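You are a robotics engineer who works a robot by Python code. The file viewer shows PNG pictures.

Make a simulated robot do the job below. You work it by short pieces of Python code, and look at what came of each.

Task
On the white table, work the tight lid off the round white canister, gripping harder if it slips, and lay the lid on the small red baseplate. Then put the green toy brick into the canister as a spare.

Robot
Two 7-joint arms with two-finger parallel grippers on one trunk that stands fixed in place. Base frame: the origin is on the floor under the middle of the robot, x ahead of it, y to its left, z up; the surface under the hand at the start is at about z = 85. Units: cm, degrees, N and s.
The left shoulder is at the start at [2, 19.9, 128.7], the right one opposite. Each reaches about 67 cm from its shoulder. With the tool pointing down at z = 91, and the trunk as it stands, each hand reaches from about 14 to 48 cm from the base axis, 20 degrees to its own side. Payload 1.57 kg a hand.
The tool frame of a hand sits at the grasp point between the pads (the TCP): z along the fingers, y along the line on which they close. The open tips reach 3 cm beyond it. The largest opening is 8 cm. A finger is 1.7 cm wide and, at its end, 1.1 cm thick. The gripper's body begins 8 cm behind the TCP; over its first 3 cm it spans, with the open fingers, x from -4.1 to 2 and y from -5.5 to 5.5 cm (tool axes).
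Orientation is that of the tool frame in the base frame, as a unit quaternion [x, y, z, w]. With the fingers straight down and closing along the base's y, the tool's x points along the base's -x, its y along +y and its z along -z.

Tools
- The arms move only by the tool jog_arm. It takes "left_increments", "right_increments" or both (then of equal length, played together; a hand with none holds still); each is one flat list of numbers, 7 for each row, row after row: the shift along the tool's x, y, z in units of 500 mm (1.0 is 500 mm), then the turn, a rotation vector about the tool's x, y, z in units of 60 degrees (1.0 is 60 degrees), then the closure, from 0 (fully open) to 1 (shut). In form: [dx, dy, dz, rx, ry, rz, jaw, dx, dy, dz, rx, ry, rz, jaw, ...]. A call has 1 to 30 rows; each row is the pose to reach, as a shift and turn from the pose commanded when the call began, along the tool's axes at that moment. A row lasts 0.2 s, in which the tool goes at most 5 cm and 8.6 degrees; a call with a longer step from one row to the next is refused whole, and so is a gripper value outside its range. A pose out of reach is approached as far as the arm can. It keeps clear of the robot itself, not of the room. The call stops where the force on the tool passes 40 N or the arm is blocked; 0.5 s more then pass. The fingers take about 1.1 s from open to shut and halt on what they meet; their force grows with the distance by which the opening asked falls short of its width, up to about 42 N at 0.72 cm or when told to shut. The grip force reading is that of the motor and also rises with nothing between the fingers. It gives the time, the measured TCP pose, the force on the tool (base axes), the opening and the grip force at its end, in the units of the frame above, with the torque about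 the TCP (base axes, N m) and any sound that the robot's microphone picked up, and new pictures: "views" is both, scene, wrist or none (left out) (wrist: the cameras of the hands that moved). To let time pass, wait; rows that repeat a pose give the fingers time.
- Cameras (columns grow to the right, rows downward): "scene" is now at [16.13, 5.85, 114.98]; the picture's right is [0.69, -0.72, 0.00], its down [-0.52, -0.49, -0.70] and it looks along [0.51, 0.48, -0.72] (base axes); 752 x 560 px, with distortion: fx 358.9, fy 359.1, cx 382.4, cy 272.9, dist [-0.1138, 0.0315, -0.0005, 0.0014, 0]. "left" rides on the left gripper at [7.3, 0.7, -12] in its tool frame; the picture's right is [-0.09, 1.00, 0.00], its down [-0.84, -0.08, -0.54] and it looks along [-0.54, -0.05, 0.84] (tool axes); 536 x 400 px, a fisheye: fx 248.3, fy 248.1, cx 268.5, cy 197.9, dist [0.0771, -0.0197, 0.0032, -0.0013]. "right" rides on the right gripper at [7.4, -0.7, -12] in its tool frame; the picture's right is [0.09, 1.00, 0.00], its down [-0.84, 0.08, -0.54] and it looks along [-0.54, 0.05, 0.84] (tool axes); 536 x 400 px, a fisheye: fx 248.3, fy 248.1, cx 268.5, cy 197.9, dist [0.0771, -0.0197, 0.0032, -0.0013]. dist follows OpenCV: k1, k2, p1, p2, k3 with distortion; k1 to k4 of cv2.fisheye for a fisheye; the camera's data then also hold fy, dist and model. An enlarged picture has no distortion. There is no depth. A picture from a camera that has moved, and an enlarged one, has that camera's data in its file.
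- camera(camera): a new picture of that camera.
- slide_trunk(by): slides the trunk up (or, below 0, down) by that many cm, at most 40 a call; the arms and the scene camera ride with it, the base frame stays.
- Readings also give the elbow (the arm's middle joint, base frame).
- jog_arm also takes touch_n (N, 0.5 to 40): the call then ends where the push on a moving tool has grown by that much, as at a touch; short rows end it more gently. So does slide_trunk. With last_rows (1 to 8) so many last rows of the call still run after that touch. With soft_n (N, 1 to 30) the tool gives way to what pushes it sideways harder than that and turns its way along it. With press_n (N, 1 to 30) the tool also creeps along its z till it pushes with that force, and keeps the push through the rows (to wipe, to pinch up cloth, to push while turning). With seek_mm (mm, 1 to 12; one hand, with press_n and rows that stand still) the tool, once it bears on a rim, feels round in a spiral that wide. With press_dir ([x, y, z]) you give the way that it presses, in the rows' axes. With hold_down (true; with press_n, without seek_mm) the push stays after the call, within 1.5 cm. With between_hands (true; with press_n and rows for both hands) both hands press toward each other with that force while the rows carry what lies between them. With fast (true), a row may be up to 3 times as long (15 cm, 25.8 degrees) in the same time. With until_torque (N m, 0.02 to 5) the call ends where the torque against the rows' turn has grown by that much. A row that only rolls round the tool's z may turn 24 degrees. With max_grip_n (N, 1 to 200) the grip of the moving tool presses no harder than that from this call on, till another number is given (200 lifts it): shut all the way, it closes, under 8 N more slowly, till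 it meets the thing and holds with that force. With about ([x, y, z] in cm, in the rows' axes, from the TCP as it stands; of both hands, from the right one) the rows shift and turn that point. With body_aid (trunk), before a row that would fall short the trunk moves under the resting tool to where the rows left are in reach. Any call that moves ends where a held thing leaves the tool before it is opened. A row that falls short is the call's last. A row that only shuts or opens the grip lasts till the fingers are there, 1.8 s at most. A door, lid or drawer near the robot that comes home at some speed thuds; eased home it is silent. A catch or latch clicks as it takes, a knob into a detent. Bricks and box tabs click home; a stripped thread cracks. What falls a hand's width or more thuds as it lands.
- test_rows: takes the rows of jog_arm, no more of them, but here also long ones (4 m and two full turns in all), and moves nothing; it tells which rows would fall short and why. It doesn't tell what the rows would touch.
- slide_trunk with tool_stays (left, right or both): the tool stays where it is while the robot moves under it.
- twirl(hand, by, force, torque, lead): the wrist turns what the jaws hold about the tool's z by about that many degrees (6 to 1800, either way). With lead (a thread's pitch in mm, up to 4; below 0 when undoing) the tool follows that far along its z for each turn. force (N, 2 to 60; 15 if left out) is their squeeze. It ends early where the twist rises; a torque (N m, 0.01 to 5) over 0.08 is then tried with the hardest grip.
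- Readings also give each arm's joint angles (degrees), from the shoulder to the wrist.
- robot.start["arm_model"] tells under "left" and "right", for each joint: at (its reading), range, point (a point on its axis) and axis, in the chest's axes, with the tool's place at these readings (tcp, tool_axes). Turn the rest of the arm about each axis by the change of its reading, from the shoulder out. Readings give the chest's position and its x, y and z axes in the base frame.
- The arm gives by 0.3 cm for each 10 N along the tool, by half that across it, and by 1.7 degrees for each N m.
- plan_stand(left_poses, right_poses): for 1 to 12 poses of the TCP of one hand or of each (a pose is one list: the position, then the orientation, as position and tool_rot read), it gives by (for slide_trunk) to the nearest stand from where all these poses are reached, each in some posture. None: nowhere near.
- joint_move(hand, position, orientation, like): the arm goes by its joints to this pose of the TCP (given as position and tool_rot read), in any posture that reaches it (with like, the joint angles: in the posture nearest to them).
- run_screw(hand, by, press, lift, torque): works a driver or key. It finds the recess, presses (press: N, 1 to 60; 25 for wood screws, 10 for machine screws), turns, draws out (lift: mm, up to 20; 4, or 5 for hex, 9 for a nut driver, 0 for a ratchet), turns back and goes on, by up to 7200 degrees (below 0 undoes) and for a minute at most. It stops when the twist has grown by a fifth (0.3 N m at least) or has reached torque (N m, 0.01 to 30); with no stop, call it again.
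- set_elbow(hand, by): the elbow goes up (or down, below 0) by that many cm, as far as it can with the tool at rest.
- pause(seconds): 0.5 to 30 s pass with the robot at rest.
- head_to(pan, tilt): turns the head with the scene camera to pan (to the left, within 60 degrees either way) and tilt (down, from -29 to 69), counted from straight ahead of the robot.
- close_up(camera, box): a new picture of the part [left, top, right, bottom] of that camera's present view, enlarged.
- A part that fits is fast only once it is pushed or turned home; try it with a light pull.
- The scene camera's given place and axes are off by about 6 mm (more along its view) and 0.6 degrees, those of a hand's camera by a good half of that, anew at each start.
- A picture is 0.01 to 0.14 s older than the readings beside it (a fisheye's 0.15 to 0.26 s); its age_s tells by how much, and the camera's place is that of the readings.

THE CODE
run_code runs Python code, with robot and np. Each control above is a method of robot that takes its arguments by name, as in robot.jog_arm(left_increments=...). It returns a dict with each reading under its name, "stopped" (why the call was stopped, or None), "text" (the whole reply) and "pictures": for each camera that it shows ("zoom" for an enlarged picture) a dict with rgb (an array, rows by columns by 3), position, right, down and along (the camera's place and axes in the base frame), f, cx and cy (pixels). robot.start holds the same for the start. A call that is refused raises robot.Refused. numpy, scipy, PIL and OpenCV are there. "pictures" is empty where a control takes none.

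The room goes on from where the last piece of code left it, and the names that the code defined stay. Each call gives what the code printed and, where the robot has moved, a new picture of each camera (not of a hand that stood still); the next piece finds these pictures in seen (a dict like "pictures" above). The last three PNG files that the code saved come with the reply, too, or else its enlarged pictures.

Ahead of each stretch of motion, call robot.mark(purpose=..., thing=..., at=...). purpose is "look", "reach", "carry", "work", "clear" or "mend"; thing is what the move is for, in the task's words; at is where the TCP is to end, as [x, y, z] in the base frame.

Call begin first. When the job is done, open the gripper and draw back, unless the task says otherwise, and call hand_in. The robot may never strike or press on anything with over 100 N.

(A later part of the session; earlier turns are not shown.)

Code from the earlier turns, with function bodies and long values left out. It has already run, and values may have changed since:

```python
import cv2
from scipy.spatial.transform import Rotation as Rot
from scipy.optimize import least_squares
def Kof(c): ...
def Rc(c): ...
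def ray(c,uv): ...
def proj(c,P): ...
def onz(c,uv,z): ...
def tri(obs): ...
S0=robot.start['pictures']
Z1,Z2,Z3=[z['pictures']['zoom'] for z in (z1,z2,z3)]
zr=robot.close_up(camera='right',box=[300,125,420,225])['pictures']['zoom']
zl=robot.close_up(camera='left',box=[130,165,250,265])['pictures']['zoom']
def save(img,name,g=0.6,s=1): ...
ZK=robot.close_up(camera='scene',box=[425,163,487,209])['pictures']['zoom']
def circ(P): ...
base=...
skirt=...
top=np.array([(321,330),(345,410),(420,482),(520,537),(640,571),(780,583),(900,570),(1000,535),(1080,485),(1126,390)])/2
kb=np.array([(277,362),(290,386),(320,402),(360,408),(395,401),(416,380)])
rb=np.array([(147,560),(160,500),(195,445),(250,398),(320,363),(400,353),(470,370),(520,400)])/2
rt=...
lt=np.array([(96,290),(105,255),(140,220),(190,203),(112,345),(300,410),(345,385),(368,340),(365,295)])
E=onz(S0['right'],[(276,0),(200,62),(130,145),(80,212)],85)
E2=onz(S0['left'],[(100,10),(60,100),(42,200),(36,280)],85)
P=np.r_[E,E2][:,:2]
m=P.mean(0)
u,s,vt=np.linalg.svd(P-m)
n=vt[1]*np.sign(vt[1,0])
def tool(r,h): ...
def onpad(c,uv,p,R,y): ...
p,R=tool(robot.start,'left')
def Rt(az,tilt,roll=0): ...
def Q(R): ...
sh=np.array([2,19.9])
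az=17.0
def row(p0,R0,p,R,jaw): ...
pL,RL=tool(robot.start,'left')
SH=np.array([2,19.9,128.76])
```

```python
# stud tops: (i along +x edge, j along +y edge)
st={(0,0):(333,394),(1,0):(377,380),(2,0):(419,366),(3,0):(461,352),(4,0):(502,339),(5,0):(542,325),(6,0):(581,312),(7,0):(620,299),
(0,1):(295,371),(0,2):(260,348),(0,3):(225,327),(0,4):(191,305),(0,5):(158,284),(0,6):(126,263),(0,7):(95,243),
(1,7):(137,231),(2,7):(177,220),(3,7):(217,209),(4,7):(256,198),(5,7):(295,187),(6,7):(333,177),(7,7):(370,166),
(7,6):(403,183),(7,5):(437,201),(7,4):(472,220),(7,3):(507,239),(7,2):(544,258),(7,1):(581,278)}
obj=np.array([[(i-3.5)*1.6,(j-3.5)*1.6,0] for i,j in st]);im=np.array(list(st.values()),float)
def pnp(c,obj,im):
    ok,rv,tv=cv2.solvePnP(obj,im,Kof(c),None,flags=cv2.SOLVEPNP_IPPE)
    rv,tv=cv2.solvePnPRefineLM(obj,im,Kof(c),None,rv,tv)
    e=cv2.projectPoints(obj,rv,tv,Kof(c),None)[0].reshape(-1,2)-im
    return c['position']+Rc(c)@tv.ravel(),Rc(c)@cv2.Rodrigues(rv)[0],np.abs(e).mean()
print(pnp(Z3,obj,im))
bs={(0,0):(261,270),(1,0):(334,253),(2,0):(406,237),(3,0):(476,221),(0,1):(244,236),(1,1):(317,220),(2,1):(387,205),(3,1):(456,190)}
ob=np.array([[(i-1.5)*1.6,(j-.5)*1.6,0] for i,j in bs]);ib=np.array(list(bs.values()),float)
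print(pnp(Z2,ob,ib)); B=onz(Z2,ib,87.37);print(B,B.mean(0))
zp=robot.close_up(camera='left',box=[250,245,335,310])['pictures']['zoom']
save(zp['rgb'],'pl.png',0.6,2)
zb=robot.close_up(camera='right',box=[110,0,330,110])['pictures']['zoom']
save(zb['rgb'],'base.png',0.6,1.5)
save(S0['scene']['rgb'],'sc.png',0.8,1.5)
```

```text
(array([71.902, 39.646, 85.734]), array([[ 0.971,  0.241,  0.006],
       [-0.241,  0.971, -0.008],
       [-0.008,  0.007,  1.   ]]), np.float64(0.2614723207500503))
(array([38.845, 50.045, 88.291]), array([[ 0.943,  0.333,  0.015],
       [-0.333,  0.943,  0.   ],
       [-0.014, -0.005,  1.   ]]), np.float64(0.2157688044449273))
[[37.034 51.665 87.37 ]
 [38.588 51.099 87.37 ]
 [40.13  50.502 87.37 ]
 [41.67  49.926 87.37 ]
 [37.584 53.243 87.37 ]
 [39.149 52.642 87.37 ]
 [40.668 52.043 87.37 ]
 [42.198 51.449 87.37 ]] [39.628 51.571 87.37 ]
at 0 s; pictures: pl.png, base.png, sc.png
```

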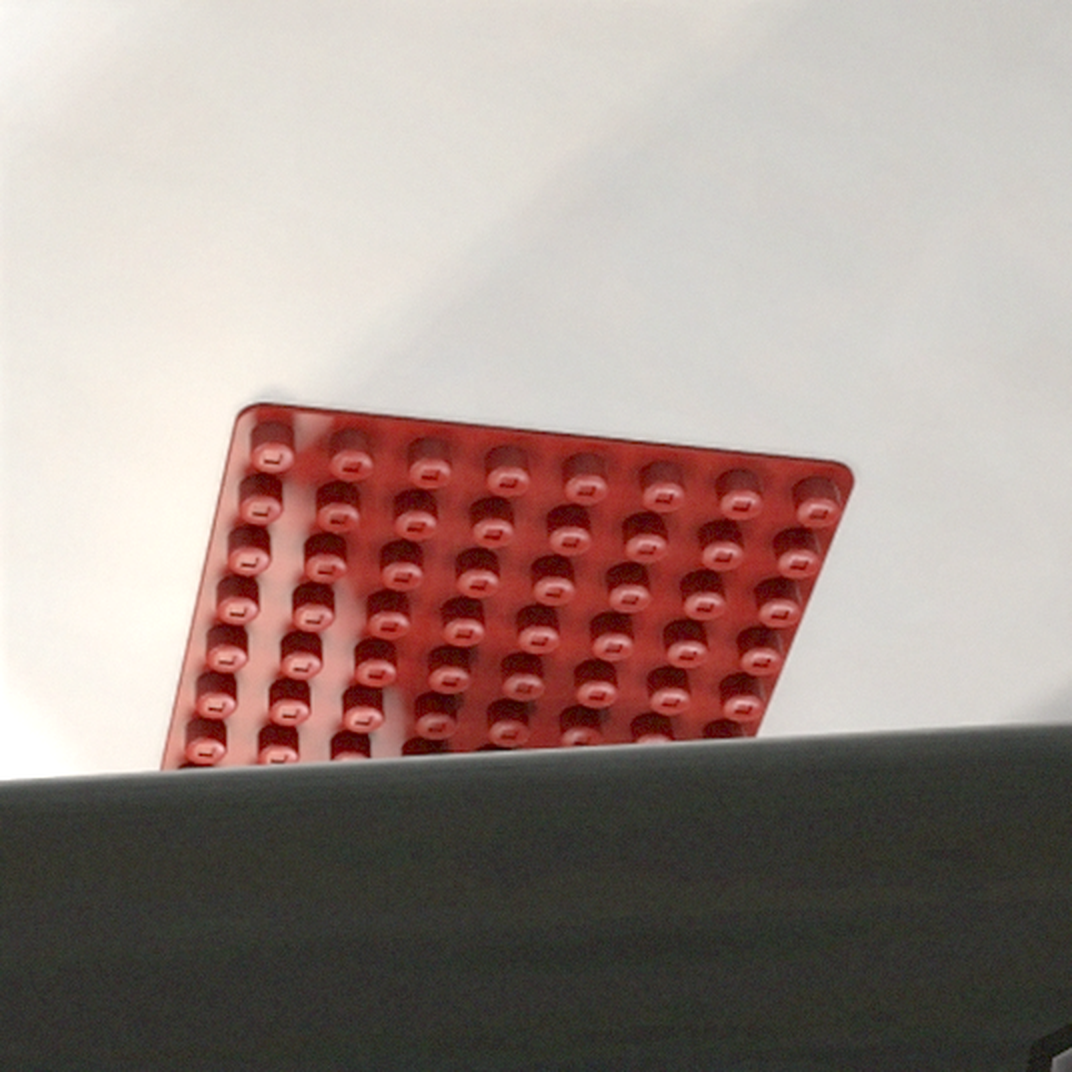

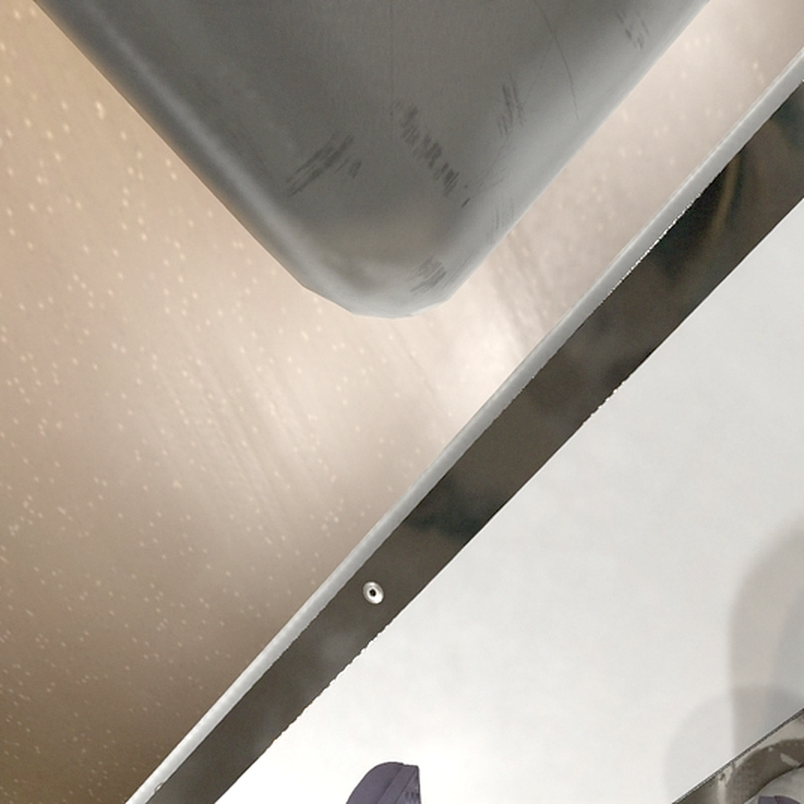

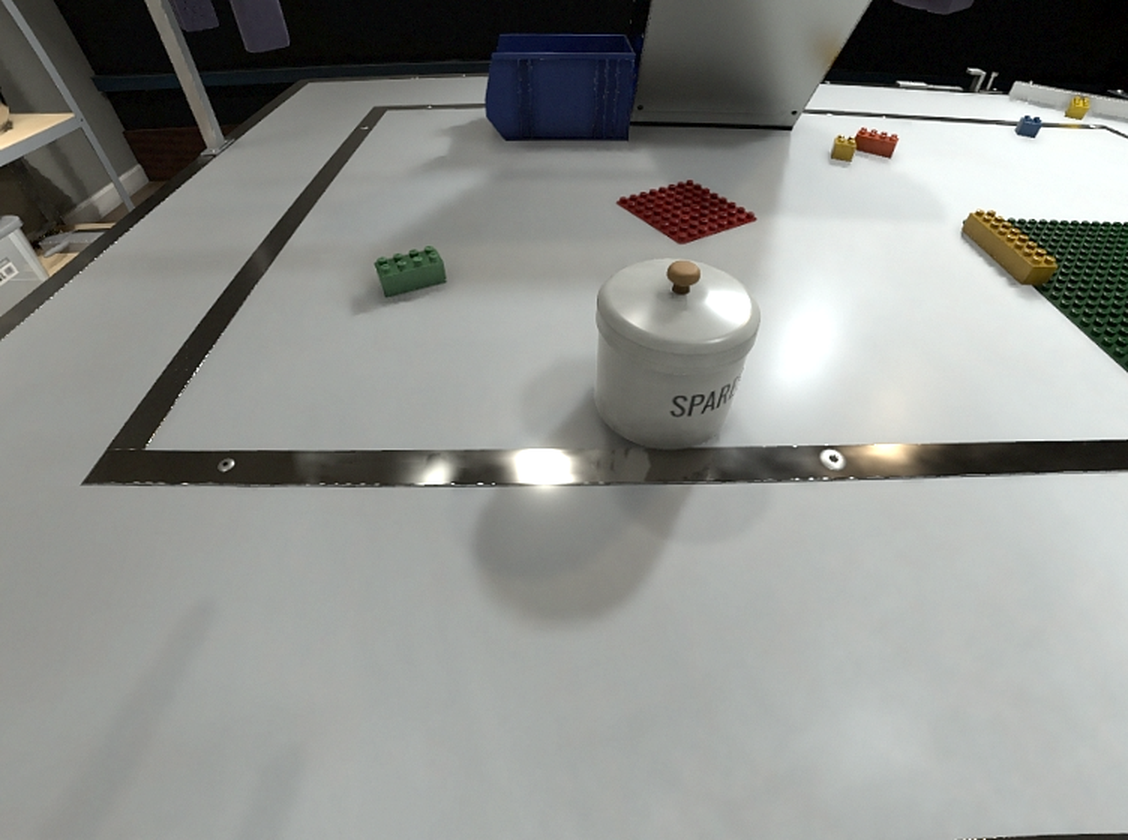

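```python
import re,time
AM=robot.start['arm_model']
def fk(h,q,chest=np.array([0.02,-0.02,128.76])):
    m=AM[h];T=np.eye(4);pts=[]
    for i in range(7):
        a=np.array(m['axis'][i]);a=a/np.linalg.norm(a);p=np.array(m['point'][i])
        pts.append(T[:3,:3]@p+T[:3,3])
        Ri=Rot.from_rotvec(a*np.radians(q[i]-m['at'][i])).as_matrix()
        Ti=np.eye(4);Ti[:3,:3]=Ri;Ti[:3,3]=p-Ri@p;T=T@Ti
    Rm=Rot.from_matrix(np.array(m['tool_axes']).T).as_matrix()
    return chest+T[:3,:3]@np.array(m['tcp'])+T[:3,3],T[:3,:3]@Rm,chest+np.array(pts)
pR,RR=tool(robot.start,'right')
def test(h,p0,R0,poses,jaw=1):
    rows=[]
    for p,R in poses: rows+=row(p0,R0,p,R,jaw)
    return robot.test_rows(**{h+'_increments':[float(v) for v in rows]})['text']
Ry=Rot.from_euler('x',-90,degrees=True).as_matrix()@RL   # fingers along -y
Ry=Ry@Rot.from_euler('z',90,degrees=True).as_matrix()
print(Ry)
t0=time.time()
for z in (115,110,105,100,95):
    for x in (20,15,10,5):
        print(x,z,test('left',pL,RL,[((25,28,100),Ry),((x,24,z),Ry),((x,0,z),Ry)])[:170])
print(time.time()-t0)
```

```text
[[-0.004  1.     0.   ]
 [-0.002 -0.    -1.   ]
 [-1.    -0.004  0.002]]
20 115 left hand would fall short: row 1, 3 (row 1: joint 6 at its end (1 is at the shoulder); short by 0.7 cm and 5.0 degrees; the last pose is in reach with the trunk moved by
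15 115 left hand would fall short: row 1, 3 (row 1: joint 6 at its end (1 is at the shoulder); short by 0.7 cm and 5.0 degrees; the last pose is in reach with the trunk moved by
10 115 left hand would fall short: row 1, 3 (row 1: joint 6 at its end (1 is at the shoulder); short by 0.7 cm and 5.0 degrees; the last pose is in reach with the trunk moved by
5 115 left hand would fall short: row 1, 3 (row 1: joint 6 at its end (1 is at the shoulder); short by 0.7 cm and 5.0 degrees; the last pose is in reach with the trunk moved by
20 110 left hand would fall short: row 1 (row 1: joint 6 at its end (1 is at the shoulder); short by 0.7 cm and 5.0 degrees; another posture of the arm reaches the last pose; wi
15 110 left hand would fall short: row 1, 3 (row 1: joint 6 at its end (1 is at the shoulder); short by 0.7 cm and 5.0 degrees; the last pose is in reach with the trunk moved by
10 110 left hand would fall short: row 1, 3 (row 1: joint 6 at its end (1 is at the shoulder); short by 0.7 cm and 5.0 degrees; the last pose is in reach with the trunk moved by
5 110 left hand would fall short: row 1, 3 (row 1: joint 6 at its end (1 is at the shoulder); short by 0.7 cm and 5.0 degrees; the last pose is in reach with the trunk moved by
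20 105 left hand would fall short: row 1 (row 1: joint 6 at its end (1 is at the shoulder); short by 0.7 cm and 5.0 degrees; another posture of the arm reaches the last pose; wi
15 105 left hand would fall short: row 1 (row 1: joint 6 at its end (1 is at the shoulder); short by 0.7 cm and 5.0 degrees; another posture of the arm reaches the last pose; wi
10 105 left hand would fall short: row 1 (row 1: joint 6 at its end (1 is at the shoulder); short by 0.7 cm and 5.0 degrees; another posture of the arm reaches the last pose; wi
5 105 left hand would fall short: row 1 (row 1: joint 6 at its end (1 is at the shoulder); short by 0.7 cm and 5.0 degrees; another posture of the arm reaches the last pose; wi
20 100 left hand would fall short: row 1 (row 1: joint 6 at its end (1 is at the shoulder); short by 0.7 cm and 5.0 degrees; another posture of the arm reaches the last pose; wi
15 100 left hand would fall short: row 1 (row 1: joint 6 at its end (1 is at the shoulder); short by 0.7 cm and 5.0 degrees; another posture of the arm reaches the last pose; wi
10 100 left hand would fall short: row 1 (row 1: joint 6 at its end (1 is at the shoulder); short by 0.7 cm and 5.0 degrees; another posture of the arm reaches the last pose; wi
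5 100 left hand would fall short: row 1 (row 1: joint 6 at its end (1 is at the shoulder); short by 0.7 cm and 5.0 degrees; another posture of the arm reaches the last pose; wi
20 95 left hand would fall short: row 1 (row 1: joint 6 at its end (1 is at the shoulder); short by 0.7 cm and 5.0 degrees; another posture of the arm reaches the last pose; wi
15 95 left hand would fall short: row 1 (row 1: joint 6 at its end (1 is at the shoulder); short by 0.7 cm and 5.0 degrees; another posture of the arm reaches the last pose; wi
10 95 left hand would fall short: row 1 (row 1: joint 6 at its end (1 is at the shoulder); short by 0.7 cm and 5.0 degrees; another posture of the arm reaches the last pose; wi
5 95 left hand would fall short: row 1 (row 1: joint 6 at its end (1 is at the shoulder); short by 0.7 cm and 5.0 degrees; another posture of the arm reaches the last pose; wi
4.8196938037872314
at 0 s; pictures: scene
```

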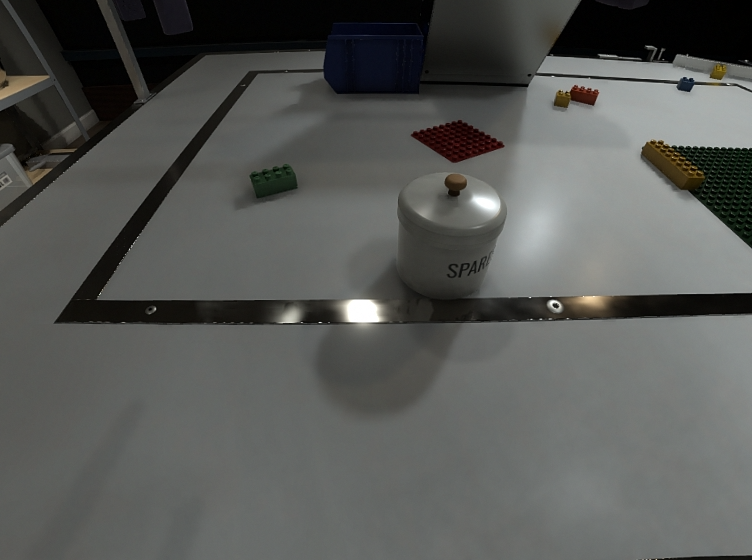

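```python
Ry2=Rot.from_euler('x',-85,degrees=True).as_matrix()@RL@Rot.from_euler('z',90,degrees=True).as_matrix()
for (x,y) in [(16,4),(13,0),(10,-2),(5,-2),(0,-2),(10,6),(5,6),(0,6),(5,12),(0,12),(-5,12),(2,18)]:
    t=test('left',pL,RL,[((20,10,98),Ry),((x,y,98),Ry),((x,y,118),Ry)])
    print(x,y,t[:140])
```

```text
16 4 left hand would fall short: row 3 (row 3: the arm would meet the robot's body; short by 9.4 cm and 0.0 degrees; the last pose is in reach wi
13 0 left hand would fall short: row 3 (row 3: the arm would meet the robot's body; short by 9.3 cm and 0.0 degrees; the last pose is in reach wi
10 -2 left hand would fall short: row 3 (row 3: the arm would meet the robot's body; short by 9.0 cm and 0.0 degrees; the last pose is in reach wi
5 -2 left hand would fall short: row 3 (row 3: the arm would meet the robot's body; short by 9.4 cm and 0.0 degrees; the last pose is in reach wi
0 -2 left hand would fall short: row 3 (row 3: joint 1, 4 at its end (1 is at the shoulder); short by 8.5 cm and 0.0 degrees; the last pose is in
10 6 left hand would fall short: row 3 (row 3: joint 4 at its end (1 is at the shoulder); short by 5.8 cm and 0.0 degrees; the last pose is in re
5 6 left hand would fall short: row 3 (row 3: joint 4 at its end (1 is at the shoulder); short by 7.0 cm and 0.0 degrees; the last pose is in re
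0 6 left hand would fall short: row 3 (row 3: joint 1, 4, 6 at its end (1 is at the shoulder); short by 7.1 cm and 0.0 degrees; the last pose is
5 12 left hand would fall short: row 3 (row 3: the arm would meet the robot's body; short by 4.2 cm and 0.0 degrees; the last pose is in reach wi
0 12 left hand would fall short: row 3 (row 3: joint 1, 4, 6 at its end (1 is at the shoulder); short by 3.1 cm and 0.0 degrees; the last pose is
-5 12 left hand would fall short: row 3 (row 3: joint 1, 6 at its end (1 is at the shoulder); short by 15.2 cm and 0.0 degrees; the last pose is i
2 18 every row is in reach
at 0 s; pictures: scene
```

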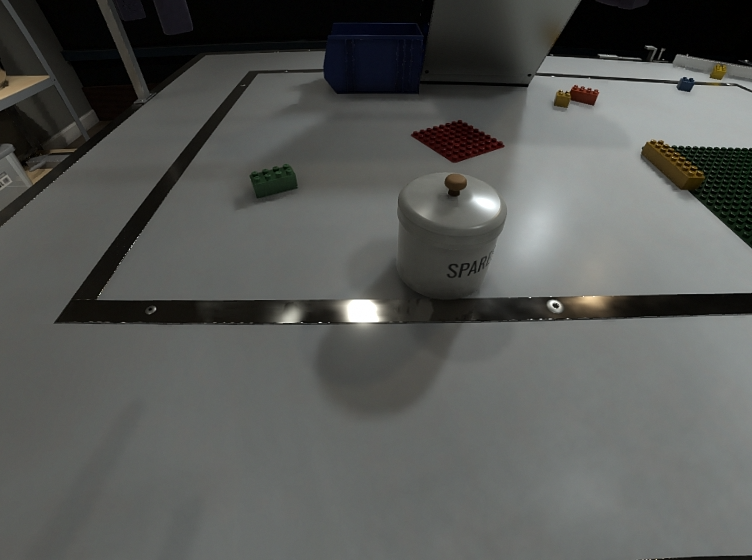

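```python
KN=np.array([43.0,21.6,96.4]);PL=np.array([71.9,39.65]);U=np.array([.971,-.241]);V=np.array([.241,.971])
def ikstep(h,q,p,R,chest=np.array([0.02,-0.02,128.76]),w=0.01):
    lo,hi=np.array(AM[h]['range']).T
    def f(x):
        a,b,_=fk(h,x,chest)
        return np.r_[a-p,Rot.from_matrix(R.T@b).as_rotvec(degrees=True)*.4,(x-q)*w]
    s=least_squares(f,np.clip(q,lo+.01,hi-.01),bounds=(lo,hi));return s.x,np.linalg.norm(s.fun[:6])
DZ=np.array([0,0,23.])
q0=np.array(robot.start['left_joint angles'])
for az in (-10,-25):
  Rg=Rt(az,13);pre=KN-9.3*Rg[:,2]+DZ+[0,0,1]
  for sg in (1,-1):
    poses=[]
    for s in np.linspace(0,1,11)[1:]:
        poses.append((pL+(pre-pL)*s,Rt(az*s,90+(13-90)*s,sg*180*(1-s))))
    poses.append((KN-2.3*Rg[:,2]+DZ,Rg));poses.append((KN-2.3*Rg[:,2]+DZ+[0,0,4],Rg))
    Rp=Rt(18,13);kp=np.r_[PL-6.2*U,89.4]
    poses.append((np.array([55,31,98])+DZ,Rt(5,13)))
    poses.append((kp-2.3*Rp[:,2]+DZ,Rp))
    print(az,sg,pre,test('left',pL,RL,poses,0.4))
    q=q0.copy()
    for i,(p,R) in enumerate(poses):
        q,e=ikstep('left',q,p,R)
        if i in (2,5,9,10,12,13): print('  ',i,q.round(0),round(e,2),fk('left',q)[2][3].round(0))
```

```text
-10 1 [ 34.076  23.174 122.492] left hand would fall short: row 1, 2, 3, 4, 5, 6, 7, 8, 9, 10, 11, 12, 13 (row 1: the arm would meet the robot's body; short by 1.8 cm and 16.0 degrees; another posture of the arm reaches the last pose; with body_aid the robot looks for a place from which the rows are in reach)
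   2 [ 32. 113. -27. 130.  99. -62.  82.] 0.02 [ -0.  42. 137.]
   5 [ 45. 116. -39. 144.  79. -43. 151.] 0.83 [ -3.  42. 136.]
   9 [ 166.  147. -143.  144.   65.  -57.  172.] 5.38 [ -1.  34. 110.]
   10 [ 170.  147. -147.  140.   62.  -58.  172.] 7.15 [  1.  34. 109.]
   12 [ 170.  130. -147.  118.   67.  -41.  172.] 15.73 [  2.  39. 114.]
   13 [ 170.  138. -147.  108.   57.  -37.  172.] 23.14 [  1.  37. 112.]
-10 -1 [ 34.076  23.174 122.492] left hand would fall short: row 1, 2, 3, 4, 5, 6, 7, 8, 9, 10, 11, 12, 13 (row 1: the arm would meet the robot's body; short by 1.8 cm and 20.0 degrees; another posture of the arm reaches the last pose; with body_aid the robot looks for a place from which the rows are in reach)
   2 [  -1.   72.   31.  130.   82. -105.  -26.] 0.01 [  4.  43. 123.]
   5 [ -5.  63.  38. 144.  72. -92. -78.] 0.83 [  3.  42. 119.]
   9 [ -18.   55.   31.  144.   52.  -48. -157.] 4.55 [  0.  40. 116.]
   10 [   5.   40.    2.  142.   24.  -62. -154.] 0.04 [  6.  35. 111.]
   12 [  36.   34.  -10.   99.   17.  -54. -159.] 0.03 [ 16.  33. 114.]
   13 [  60.   22.  -11.   30.    1.  -14. -160.] 0.17 [ 23.  28. 120.]
-25 1 [ 34.787  25.43  122.492] left hand would fall short: row 1, 2, 3, 4, 5, 6, 7, 8, 13 (row 1: the arm would meet the robot's body; short by 1.5 cm and 14.0 degrees; another posture of the arm reaches the last pose; with body_aid the robot looks for a place from which the rows are in reach)
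   2 [ 33. 114. -29. 127. 102. -61.  73.] 0.02 [ -1.  42. 137.]
   5 [ 43. 121. -44. 139.  94. -31. 126.] 0.02 [ -4.  41. 138.]
   9 [ 46. 115. -62. 141. 122.  10. 151.] 0.22 [ -3.  43. 135.]
   10 [-17. 114.  -8. 132. 133.  27. 146.] 0.09 [  7.  42. 137.]
   12 [-47. 147.   6.  98. 164.  39. 162.] 1.0 [ 19.  33. 141.]
   13 [-66. 147.  10.  66. 164.  25. 171.] 6.04 [ 22.  33. 135.]
-25 -1 [ 34.787  25.43  122.492] left hand would fall short: row 1, 2, 3, 4, 5, 6, 7, 8, 9, 10, 13 (row 1: the arm would meet the robot's body; short by 1.7 cm and 21.0 degrees; another posture of the arm reaches the last pose; with body_aid the robot looks for a place from which the rows are in reach)
   2 [  -1.   71.   33.  127.   83. -105.  -33.] 0.01 [  4.  43. 122.]
   5 [ -5.  57.  43. 139.  77. -93. -95.] 0.01 [  3.  41. 117.]
   9 [ -43.   61.   51.  142.   72.  -32. -172.] 0.2 [ -3.  42. 120.]
   10 [  -3.   58.   10.  132.   55.  -38. -168.] 0.05 [  4.  40. 116.]
   12 [  36.   34.  -10.   98.   17.  -53. -158.] 0.04 [ 16.  33. 114.]
   13 [  60.   22.  -12.   30.    1.  -14. -160.] 0.17 [ 23.  28. 120.]
at 0 s; pictures: scene
```

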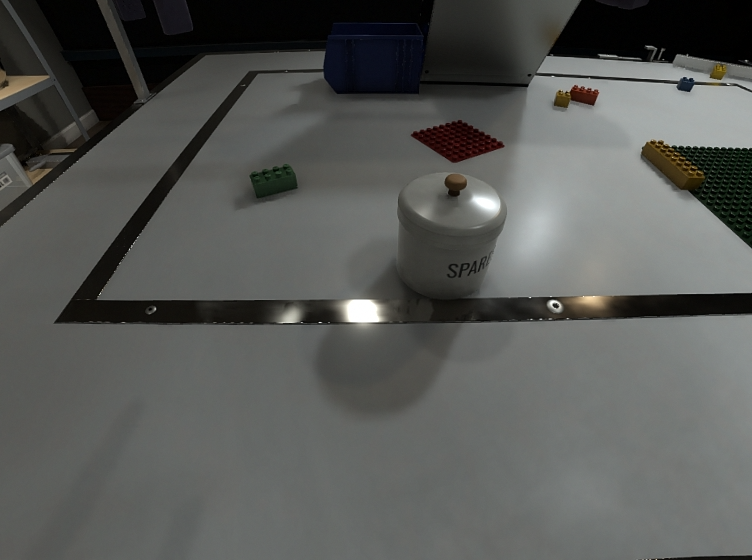

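```python
for d in np.r_[np.eye(3),-np.eye(3)]:
    print('shift',d,test('left',pL,RL,[(pL+4*d,RL)],0)[:130])
for d in np.r_[np.eye(3),-np.eye(3)]:
    print('rot',d,test('left',pL,RL,[(pL,Rot.from_rotvec(d*15,degrees=True).as_matrix()@RL)],0)[:130])
```

```text
shift [1. 0. 0.] every row is in reach
shift [0. 1. 0.] every row is in reach
shift [0. 0. 1.] left hand would fall short: row 1 (row 1: the arm would meet the robot's body; short by 4.1 cm and 0.0 degrees; the last pose is i
shift [-1. -0. -0.] left hand would fall short: row 1 (row 1: the arm would meet the robot's body; short by 2.9 cm and 0.0 degrees; the last pose is i
shift [-0. -1. -0.] left hand would fall short: row 1 (row 1: the arm would meet the robot's body; short by 4.0 cm and 0.0 degrees; the last pose is i
shift [-0. -0. -1.] every row is in reach
rot [1. 0. 0.] left hand would fall short: row 1 (row 1: the arm would meet the robot's body; short by 0.0 cm and 16.0 degrees; the last pose is 
rot [0. 1. 0.] every row is in reach
rot [0. 0. 1.] every row is in reach
rot [-1. -0. -0.] every row is in reach
rot [-0. -1. -0.] left hand would fall short: row 1 (row 1: the arm would meet the robot's body; short by 0.0 cm and 13.0 degrees; the last pose is 
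rot [-0. -0. -1.] every row is in reach
at 0 s; pictures: scene
```

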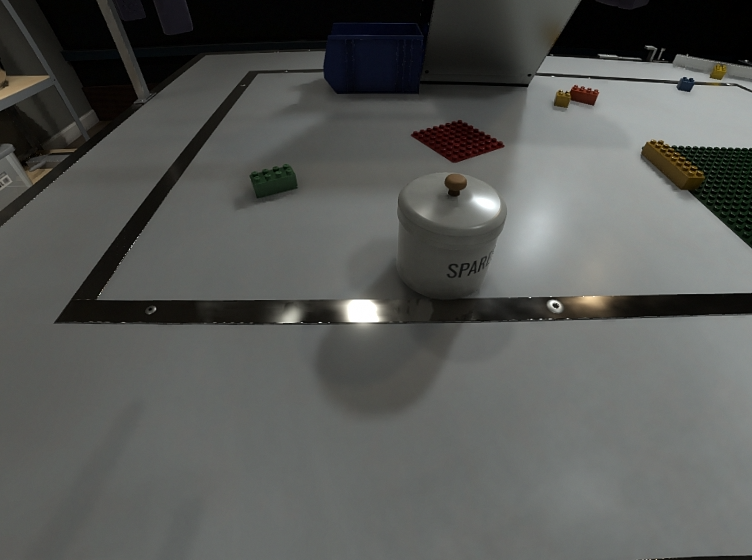

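```python
W0=pL-21*RL[:,2]
for az in (5,-10,-25):
  Rg=Rt(az,13);pre=KN-9.3*Rg[:,2]+[0,0,1];W1=pre-21*Rg[:,2]
  for sg in (1,-1):
    poses=[]
    for s in np.linspace(0,1,11)[1:]:
        R=Rt(az*s,90+(13-90)*s,sg*180*(1-s));poses.append((W0+(W1-W0)*s+21*R[:,2],R))
    poses.append((KN-2.3*Rg[:,2],Rg));poses.append((KN-2.3*Rg[:,2]+[0,0,4],Rg))
    Rp=Rt(18,13);kp=np.r_[PL-6.2*U,89.4]
    poses.append((np.array([55,31,99]),Rt(10,13)))
    poses.append((np.array([55,31,99])+DZ,Rt(10,13)))
    poses.append((kp-2.3*Rp[:,2]+DZ,Rp))
    print(az,sg,pre,test('left',pL,RL,poses,0.4))
    q=q0.copy()
    for i,(p,R) in enumerate(poses):
        q,e=ikstep('left',q,p,R)
        if i in (2,5,7,9,10,12,13,14): print('  ',i,p.round(0),q.round(0),round(e,2),fk('left',q)[2][3].round(0))
```

```text
5 1 [33.973 20.81  99.492] left hand would fall short: row 10, 11, 12, 13, 14, 15 (row 10: the arm would meet the other arm; short by 0.8 cm and 144.0 degrees; another posture of the arm reaches the last pose; with body_aid the robot looks for a place from which the rows are in reach)
   2 [ 31.  33. 106.] [ -8.  63.  14. 130.  60. -90.  85.] 0.01 [  3.  42. 118.]
   5 [ 34.  28. 102.] [-16.  26.   9. 137.  18. -74. 124.] 0.01 [ -2.  31. 108.]
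   7 [ 34.  24. 100.] [-24.  -2.   9. 132.   8. -47. 138.] 0.01 [ -5.  20. 106.]
   9 [34. 21. 99.] [-32. -13.   6. 121.  22. -13. 150.] 0.01 [ -8.  15. 107.]
   10 [41. 21. 97.] [-14. -11.   9. 103.  21. -12. 150.] 0.01 [ -1.  16. 105.]
   12 [55 31 99] [ 23.   3.  15.  63.  24. -10. 153.] 0.05 [ 14.  22. 108.]
   13 [ 55.  31. 122.] [ 40.   0.  18.  99.   1. -62. 168.] 0.03 [ 19.  21. 112.]
   14 [ 64.  40. 113.] [ 61.  14.  19.  30.   3. -15. 167.] 0.18 [ 23.  26. 120.]
5 -1 [33.973 20.81  99.492] every row is in reach
   2 [ 31.  33. 106.] [-15.  73.  15. 130.  63. -81. -18.] 0.01 [  3.  43. 122.]
   5 [ 34.  28. 102.] [-15.  66. -13. 137.  15. -62. -48.] 0.01 [  2.  41. 118.]
   7 [ 34.  24. 100.] [-13.  56. -31. 132. -23. -57. -68.] 0.01 [  1.  39. 114.]
   9 [34. 21. 99.] [-11.  46. -46. 121. -60. -58. -85.] 0.01 [  0.  36. 111.]
   10 [41. 21. 97.] [  2.  39. -45. 103. -56. -48. -84.] 0.01 [  5.  33. 109.]
   12 [55 31 99] [ 30.  32. -41.  63. -47. -25. -82.] 0.06 [ 14.  31. 111.]
   13 [ 55.  31. 122.] [  55.   53.  -46.   99.   12.  -54. -122.] 0.05 [ 16.  38. 121.]
   14 [ 64.  40. 113.] [  65.   29.  -48.   30.   -2.  -15. -122.] 0.18 [ 23.  30. 121.]
-10 1 [34.076 23.174 99.492] left hand would fall short: row 13, 14, 15 (row 13: the arm is stretched; short by 11.5 cm and 230.0 degrees; another posture of the arm reaches the last pose; with body_aid the robot looks for a place from which the rows are in reach)
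   2 [ 31.  35. 106.] [-11.  61.  20. 126.  62. -90.  74.] 0.01 [  2.  41. 118.]
   5 [ 34.  30. 102.] [-17.  26.  20. 131.  36. -72. 105.] 0.01 [ -2.  31. 108.]
   7 [ 35.  27. 100.] [-21.   3.  23. 127.  39. -53. 114.] 0.01 [ -4.  22. 106.]
   9 [34. 23. 99.] [-26.  -9.  24. 118.  69. -37. 110.] 0.02 [ -6.  17. 106.]
   10 [41. 22. 97.] [-10.  -8.  20. 101.  65. -33. 108.] 0.01 [  0.  18. 105.]
   12 [55 31 99] [ 26.  -5.  30.  63.  44. -16. 118.] 0.04 [ 15.  19. 108.]
   13 [ 55.  31. 122.] [ 48. -15.  34.  99.  -3. -62. 147.] 0.04 [ 21.  15. 115.]
   14 [ 64.  40. 113.] [ 63.  10.  37.  30.   4. -15. 146.] 0.18 [ 24.  25. 120.]
-10 -1 [34.076 23.174 99.492] left hand would fall short: row 10, 13 (row 10: the arm would meet the robot's body; short by 1.0 cm and 198.0 degrees; another posture of the arm reaches the last pose; with body_aid the robot looks for a place from which the rows are in reach)
   2 [ 31.  35. 106.] [-18.  69.  21. 126.  66. -83. -31.] 0.01 [  2.  43. 121.]
   5 [ 34.  30. 102.] [-30.  64.   8. 131.  31. -48. -71.] 0.01 [ -1.  41. 119.]
   7 [ 35.  27. 100.] [-30.  54.  -5. 127.  -3. -31. -91.] 0.01 [ -3.  39. 115.]
   9 [34. 23. 99.] [ -32.   32.   -4.  118.  -41.   -9. -113.] 0.03 [ -7.  32. 110.]
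   10 [41. 22. 97.] [ -12.   30.  -14.  101.  -39.   -9. -114.] 0.01 [ -0.  31. 108.]
   12 [55 31 99] [  23.   20.  -15.   63.  -40.  -14. -114.] 0.06 [ 13.  28. 109.]
   13 [ 55.  31. 122.] [  42.   40.  -22.   99.   10.  -57. -142.] 0.04 [ 17.  34. 116.]
   14 [ 64.  40. 113.] [  62.   25.  -25.   30.   -0.  -15. -145.] 0.18 [ 23.  29. 120.]
-25 1 [34.787 25.43  99.492] left hand would fall short: row 13, 14, 15 (row 13: the arm is stretched; short by 12.6 cm and 251.0 degrees; another posture of the arm reaches the last pose; with body_aid the robot looks for a place from which the rows are in reach)
   2 [ 31.  36. 106.] [-11.  62.  22. 120.  65. -88.  64.] 0.01 [  2.  41. 118.]
   5 [ 35.  32. 102.] [-15.  31.  25. 121.  52. -70.  91.] 0.0 [ -1.  33. 109.]
   7 [ 36.  29. 100.] [-16.  13.  29. 116.  61. -60.  99.] 0.0 [ -2.  27. 106.]
   9 [35. 25. 99.] [-16.   1.  34. 107.  82. -59. 103.] 0.01 [ -2.  22. 105.]
   10 [41. 23. 97.] [ -3.  -0.  27.  92.  76. -53.  98.] 0.01 [  3.  21. 105.]
   12 [55 31 99] [ 28.  -7.  35.  63.  47. -18. 109.] 0.04 [ 15.  18. 109.]
   13 [ 55.  31. 122.] [ 51. -19.  40.  99.  -4. -61. 141.] 0.05 [ 21.  14. 116.]
   14 [ 64.  40. 113.] [ 64.   8.  43.  30.   4. -15. 140.] 0.18 [ 24.  25. 120.]
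-25 -1 [34.787 25.43  99.492] left hand would fall short: row 13, 14, 15 (row 13: the arm is stretched; short by 12.5 cm and 251.0 degrees; another posture of the arm reaches the last pose; with body_aid the robot looks for a place from which the rows are in reach)
   2 [ 31.  36. 106.] [-17.  68.  23. 120.  69. -82. -41.] 0.01 [  2.  42. 120.]
   5 [ 35.  32. 102.] [ -31.   62.   16.  121.   54.  -41. -100.] 0.02 [ -1.  41. 119.]
   7 [ 36.  29. 100.] [ -33.   63.    1.  116.   37.  -11. -126.] 0.01 [ -2.  41. 118.]
   9 [35. 25. 99.] [ -29.   53.   -7.  107.   13.   12. -151.] 0.01 [ -3.  39. 115.]
   10 [41. 23. 97.] [  -4.   46.  -25.   92.   10.    9. -150.] 0.02 [  3.  36. 111.]
   12 [55 31 99] [  22.   12.    0.   63.  -14.  -10. -154.] 0.06 [ 13.  25. 108.]
   13 [ 55.  31. 122.] [  37.   22.   -3.   99.    7.  -60. -165.] 0.03 [ 18.  29. 113.]
   14 [ 64.  40. 113.] [  60.   20.   -5.   30.    1.  -15. -167.] 0.18 [ 23.  28. 120.]
at 0 s; pictures: scene
```

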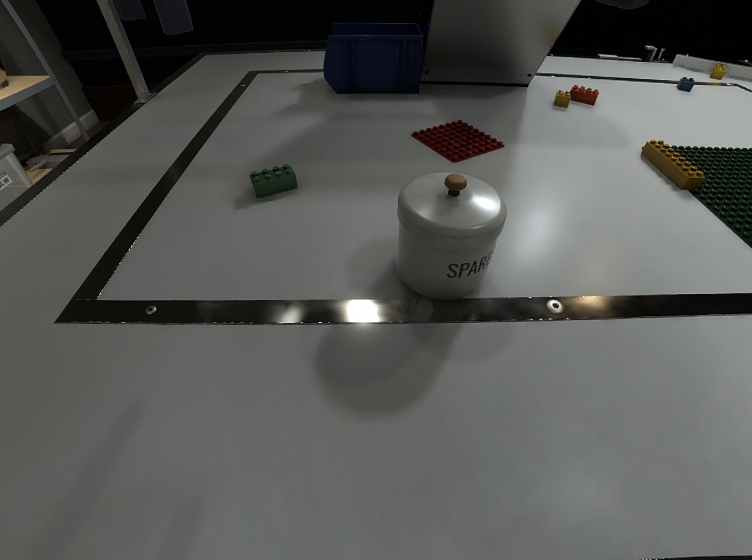

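```python
def ease(n,a=0.2):
    t=(np.arange(n*20)+.5)/(n*20);v=np.minimum(1,np.minimum(t,1-t)/a);s=np.cumsum(v);return (s/s[-1])[19::20]
def mkrows(p0,R0,poses):
    rows=[];prev=np.zeros(3);pp,Rp_=p0,R0;ms=ma=0
    for p,R,j in poses:
        rv=Rot.from_matrix(R0.T@R).as_rotvec(degrees=True);n=np.linalg.norm(rv)
        if n>1e-6:
            alt=rv*(n-360)/n
            if np.linalg.norm(alt-prev)<np.linalg.norm(rv-prev): rv=alt
        prev=rv;ms=max(ms,np.linalg.norm(p-pp));ma=max(ma,np.degrees(Rot.from_matrix(Rp_.T@R).magnitude()));pp,Rp_=p,R
        rows+=[*(R0.T@(np.array(p)-p0)/50.),*(rv/60.),j]
    return [float(v) for v in rows],round(ms,2),round(ma,2)
def show(r,h='left'):
    print('t',r['t'],'stopped',r['stopped'])
    for k in r:
        if k.startswith(h) or 'sound' in k or k=='chest position': print(' ',k,r[k])
AZ=8;TI=13
Rg=Rt(AZ,TI);pre=KN-7.0*Rg[:,2]+[0,0,.4];W1=pre-21*Rg[:,2]
poses=[]
for s in ease(29,.15):
    R=Rt(AZ*s,90+(TI-90)*s,-180*(1-s));poses.append((W0+(W1-W0)*s+21*R[:,2]+np.array([0,0,2.5])*np.sin(np.pi*s),R,0.45*s))
rows,ms,ma=mkrows(pL,RL,poses);print(ms,ma,[ (p+3*R[:,2]).round(1) for p,R,_ in poses[::4]])
t=robot.test_rows(left_increments=rows)['text'];print(t)
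if t.startswith('every') and ma<8.6:
    robot.mark(purpose='reach',thing='lid of the round white canister',at=pre.tolist())
    r=robot.jog_arm(left_increments=rows);show(r);print(pre,Q(Rg))
```

```text
1.34 7.83 [array([ 26.1,  38.4, 110. ]), array([ 28.5,  36.2, 107.7]), array([ 31.9,  33.1, 105.1]), array([ 34.9,  30.2, 103. ]), array([ 37.3,  27.5, 101.3]), array([38.8, 24.9, 99.7]), array([39.3, 22.3, 98.3]), array([39.1, 21.1, 97.7])]
every row is in reach
t 1.2 stopped stopped in row 4 (left hand): the arm was blocked (arm near the robot's body); the commanded pose is now the measured one
  left_position [26.3, 38.23, 112.74]
  left_tool_rot [0.03, 0.999, 0.003, 0.012]
  left_force [0.8, 0.8, -0.7]
  left_ft_torque [-0.01, 0.01, -0.01]
  left_grip_width 7.72
  left_finger_force 0.0
  left_joint angles [3.2, 93.5, 6.2, 111.2, 95.8, -96.2, 18.2]
  left_elbow [4.72, 43.88, 130.78]
  left joints allow a turn about the tool's z of [190.0, -120.0]
  chest position [0.02, -0.03, 128.76]
[36.246 20.651 98.375] [0.78070176271607, 0.05459198534541371, 0.6209982222702466, -0.04342442590594581]
at 1 s; pictures: scene, left
```

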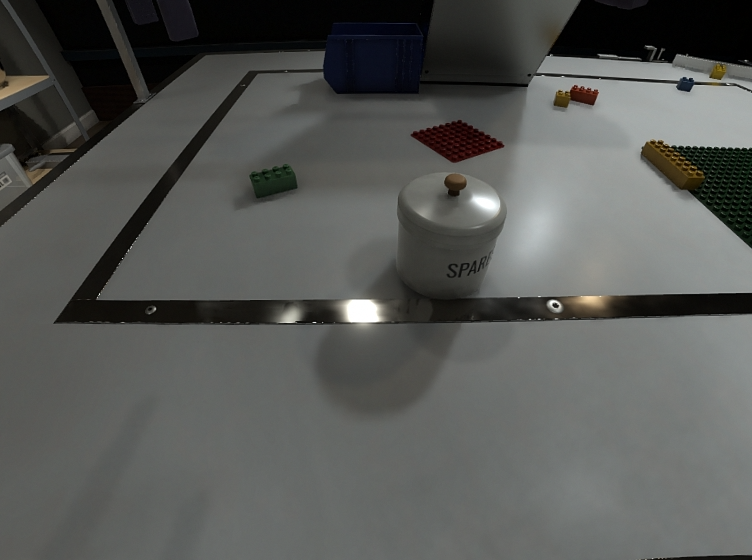

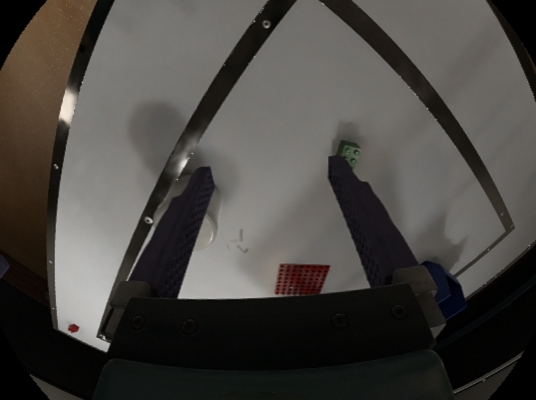

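```python
print(r['text'])
p1,R1=tool(r,'left')
for off in ([0,0,0],[0,0,-4],[0,0,-8],[0,0,-14],[4,0,0],[4,0,-4],[4,0,-10],[0,4,-4]):
    out=[]
    for d in ([-1,0,0],[0,-1,0],[0,0,1]):
        t=test('left',p1,R1,[(p1+off,R1),(p1+off+10*np.array(d),R1)],0)
        m=re.search(r'\(row (\d+): (.*?); short by ([\d.]+) cm',t)
        out.append('ok' if not m else (m.group(1),m.group(2)[-14:],round(10-float(m.group(3)),1)))
    print(off,out)
```

```text
t: 1.2
left_position: [26.3, 38.23, 112.74]
left_tool_rot: [0.03, 0.999, 0.003, 0.012]
left_force: [0.8, 0.8, -0.7]
left_ft_torque: [-0.01, 0.01, -0.01]
left_grip_width: 7.72
left_finger_force: 0.0
left_joint angles: [3.2, 93.5, 6.2, 111.2, 95.8, -96.2, 18.2]
left_elbow: [4.72, 43.88, 130.78]
right_position: [29.1, 4.7, 116.64]
right_tool_rot: [-0.002, 1.0, 0.0, 0.0]
right_force: [-0.3, 0.0, 0.0]
right_ft_torque: [-0.02, 0.04, 0.01]
right_grip_width: 8.0
right_finger_force: 0.0
right_joint angles: [94.4, -2.3, -73.9, 84.3, -87.0, 106.3, -92.4]
right_elbow: [25.73, -16.36, 131.26]
left joints allow a turn about the tool's z of: [190.0, -120.0]
trunk travel left (down, up): [-66.2, 57.8]
chest position: [0.02, -0.03, 128.76]
chest axes: [[1.0, 0.0, 0.0], [0.0, 1.0, -0.0001], [0.0, 0.0001, 1.0]]
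head pan, tilt: [43.5, 45.7]
stops so far: 1
stopped in row 4 (left hand): the arm was blocked (arm near the robot's body); the commanded pose is now the measured one
[0, 0, 0] [('2', "e robot's body", 0.8), ('2', "e robot's body", 0.1), ('2', "e robot's body", 0.1)]
[0, 0, -4] ['ok', 'ok', ('2', "e robot's body", 4.1)]
[0, 0, -8] ['ok', 'ok', ('2', "e robot's body", 8.4)]
[0, 0, -14] ['ok', 'ok', 'ok']
[4, 0, 0] [('2', "e robot's body", 4.8), ('2', "e robot's body", 2.6), ('2', "e robot's body", 1.1)]
[4, 0, -4] ['ok', 'ok', ('2', "e robot's body", 4.6)]
[4, 0, -10] ['ok', ('2', "e robot's body", 7.9), ('2', "e robot's body", 8.9)]
[0, 4, -4] ['ok', 'ok', 'ok']
at 1 s; pictures: scene
```

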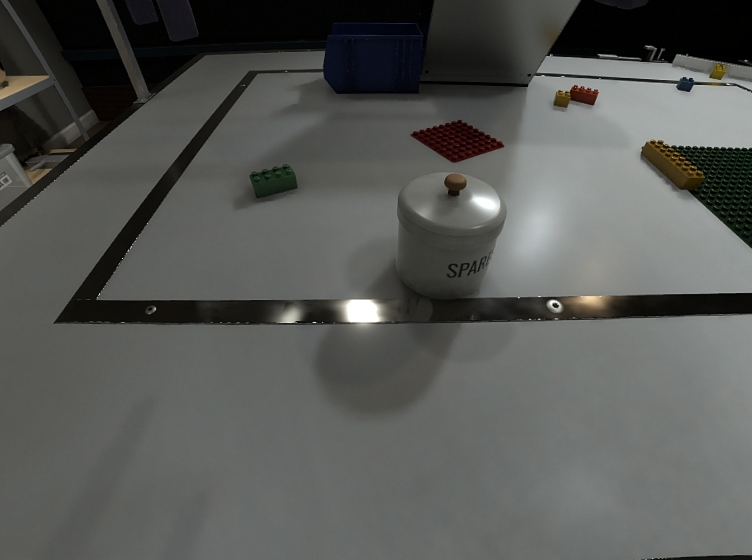

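```python
W0=p1-21*R1[:,2]
dR=Rot.from_matrix(R1@Rt(0,90,-180).T).as_rotvec()
poses=[];n=30
for i,s in enumerate(ease(n,.15)):
    R=Rot.from_rotvec(dR*(1-s)).as_matrix()@Rt(AZ*s,90+(TI-90)*s,-180*(1-s))
    k=min(1,(i+1)/6);lead=4.5*(k*k*(3-2*k))
    W=W0+(W1-W0)*np.array([s**1.3,s**1.3,0]);W[2]=W0[2]-lead+(W1[2]-W0[2]+4.5)*s+2.5*np.sin(np.pi*s)
    poses.append((W+21*R[:,2],R,0.035+0.415*s))
rows,ms,ma=mkrows(p1,R1,poses);print(ms,ma,[ (p+3*R[:,2]).round(1) for p,R,_ in poses[1::4]])
t=robot.test_rows(left_increments=rows)['text'];print(t)
if t.startswith('every') and ma<8.6:
    robot.mark(purpose='reach',thing='lid of the round white canister',at=pre.tolist())
    r=robot.jog_arm(left_increments=rows);show(r);print(pre,Q(Rg))
```

```text
1.74 7.5 [array([ 26.9,  38.1, 108.3]), array([ 30.2,  36.4, 103.1]), array([ 33.6,  33.9, 101.5]), array([ 36.4,  31.2, 100.3]), array([38.4, 28.4, 99.4]), array([39.4, 25.5, 98.6]), array([39.5, 22.5, 97.9]), array([39.1, 21.1, 97.7])]
every row is in reach
t 7.8 stopped None
  left_position [36.2, 20.66, 98.4]
  left_tool_rot [0.78, 0.053, 0.623, -0.042]
  left_force [0.2, -0.8, -0.3]
  left_ft_torque [0.0, 0.01, -0.03]
  left_grip_width 4.47
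  left_finger_force 0.1
  left_joint angles [-2.8, 42.3, -50.4, 114.7, -58.0, -60.8, -84.4]
  left_elbow [2.63, 34.67, 109.56]
  left joints allow a turn about the tool's z of [100.0, -300.0]
  chest position [0.02, -0.02, 128.76]
[36.246 20.651 98.375] [0.78070176271607, 0.05459198534541371, 0.6209982222702466, -0.04342442590594581]
at 8 s; pictures: scene, left
```

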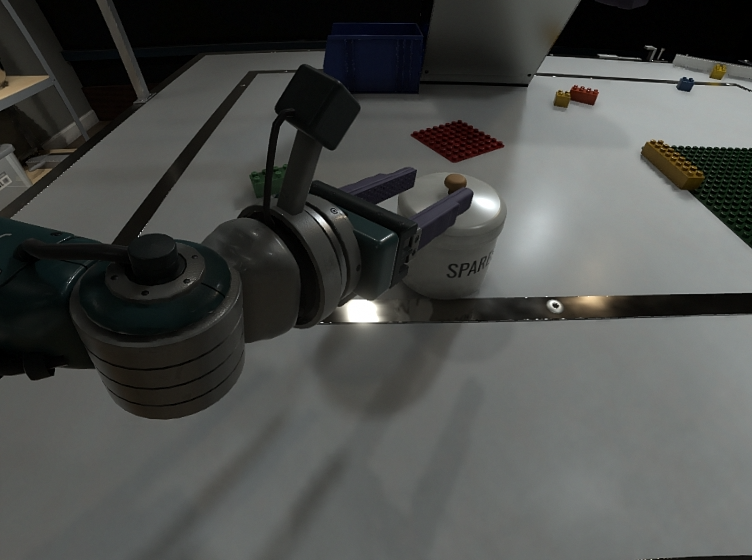

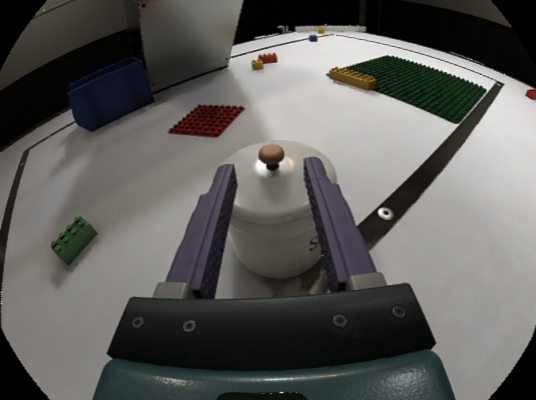

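```python
rpre=r
LA=robot.close_up(camera='left',box=[205,125,340,226])['pictures']['zoom']
SA=robot.close_up(camera='scene',box=[380,150,500,240])['pictures']['zoom']
LP=robot.close_up(camera='left',box=[160,85,252,154])['pictures']['zoom']
save(LA['rgb'],'la.png',0.6,2);save(SA['rgb'],'sa.png',0.6,2);save(LP['rgb'],'lp.png',0.6,2)
print(LA['rgb'].shape,LP['rgb'].shape)
print(proj(LA,KN)*2,proj(SA,KN)*2)
p,R=tool(r,'left')
for y in (-2.235,2.235):
    for x in (.85,-.85):
        P=p+R@np.array([x,y,3]);print(x,y,proj(LA,P)*2,proj(SA,P)*2)
```

```text
(536, 536, 3) (536, 536, 3)
[503.094 358.394] [931.559 418.073]
0.85 -2.235 [231.474 424.139] [462.93  286.091]
-0.85 -2.235 [263.086 596.095] [421.227 505.426]
0.85 2.235 [751.654 380.147] [1014.998  482.239]
-0.85 2.235 [755.609 556.85 ] [953.399 708.366]
at 8 s; pictures: la.png, sa.png, lp.png
```

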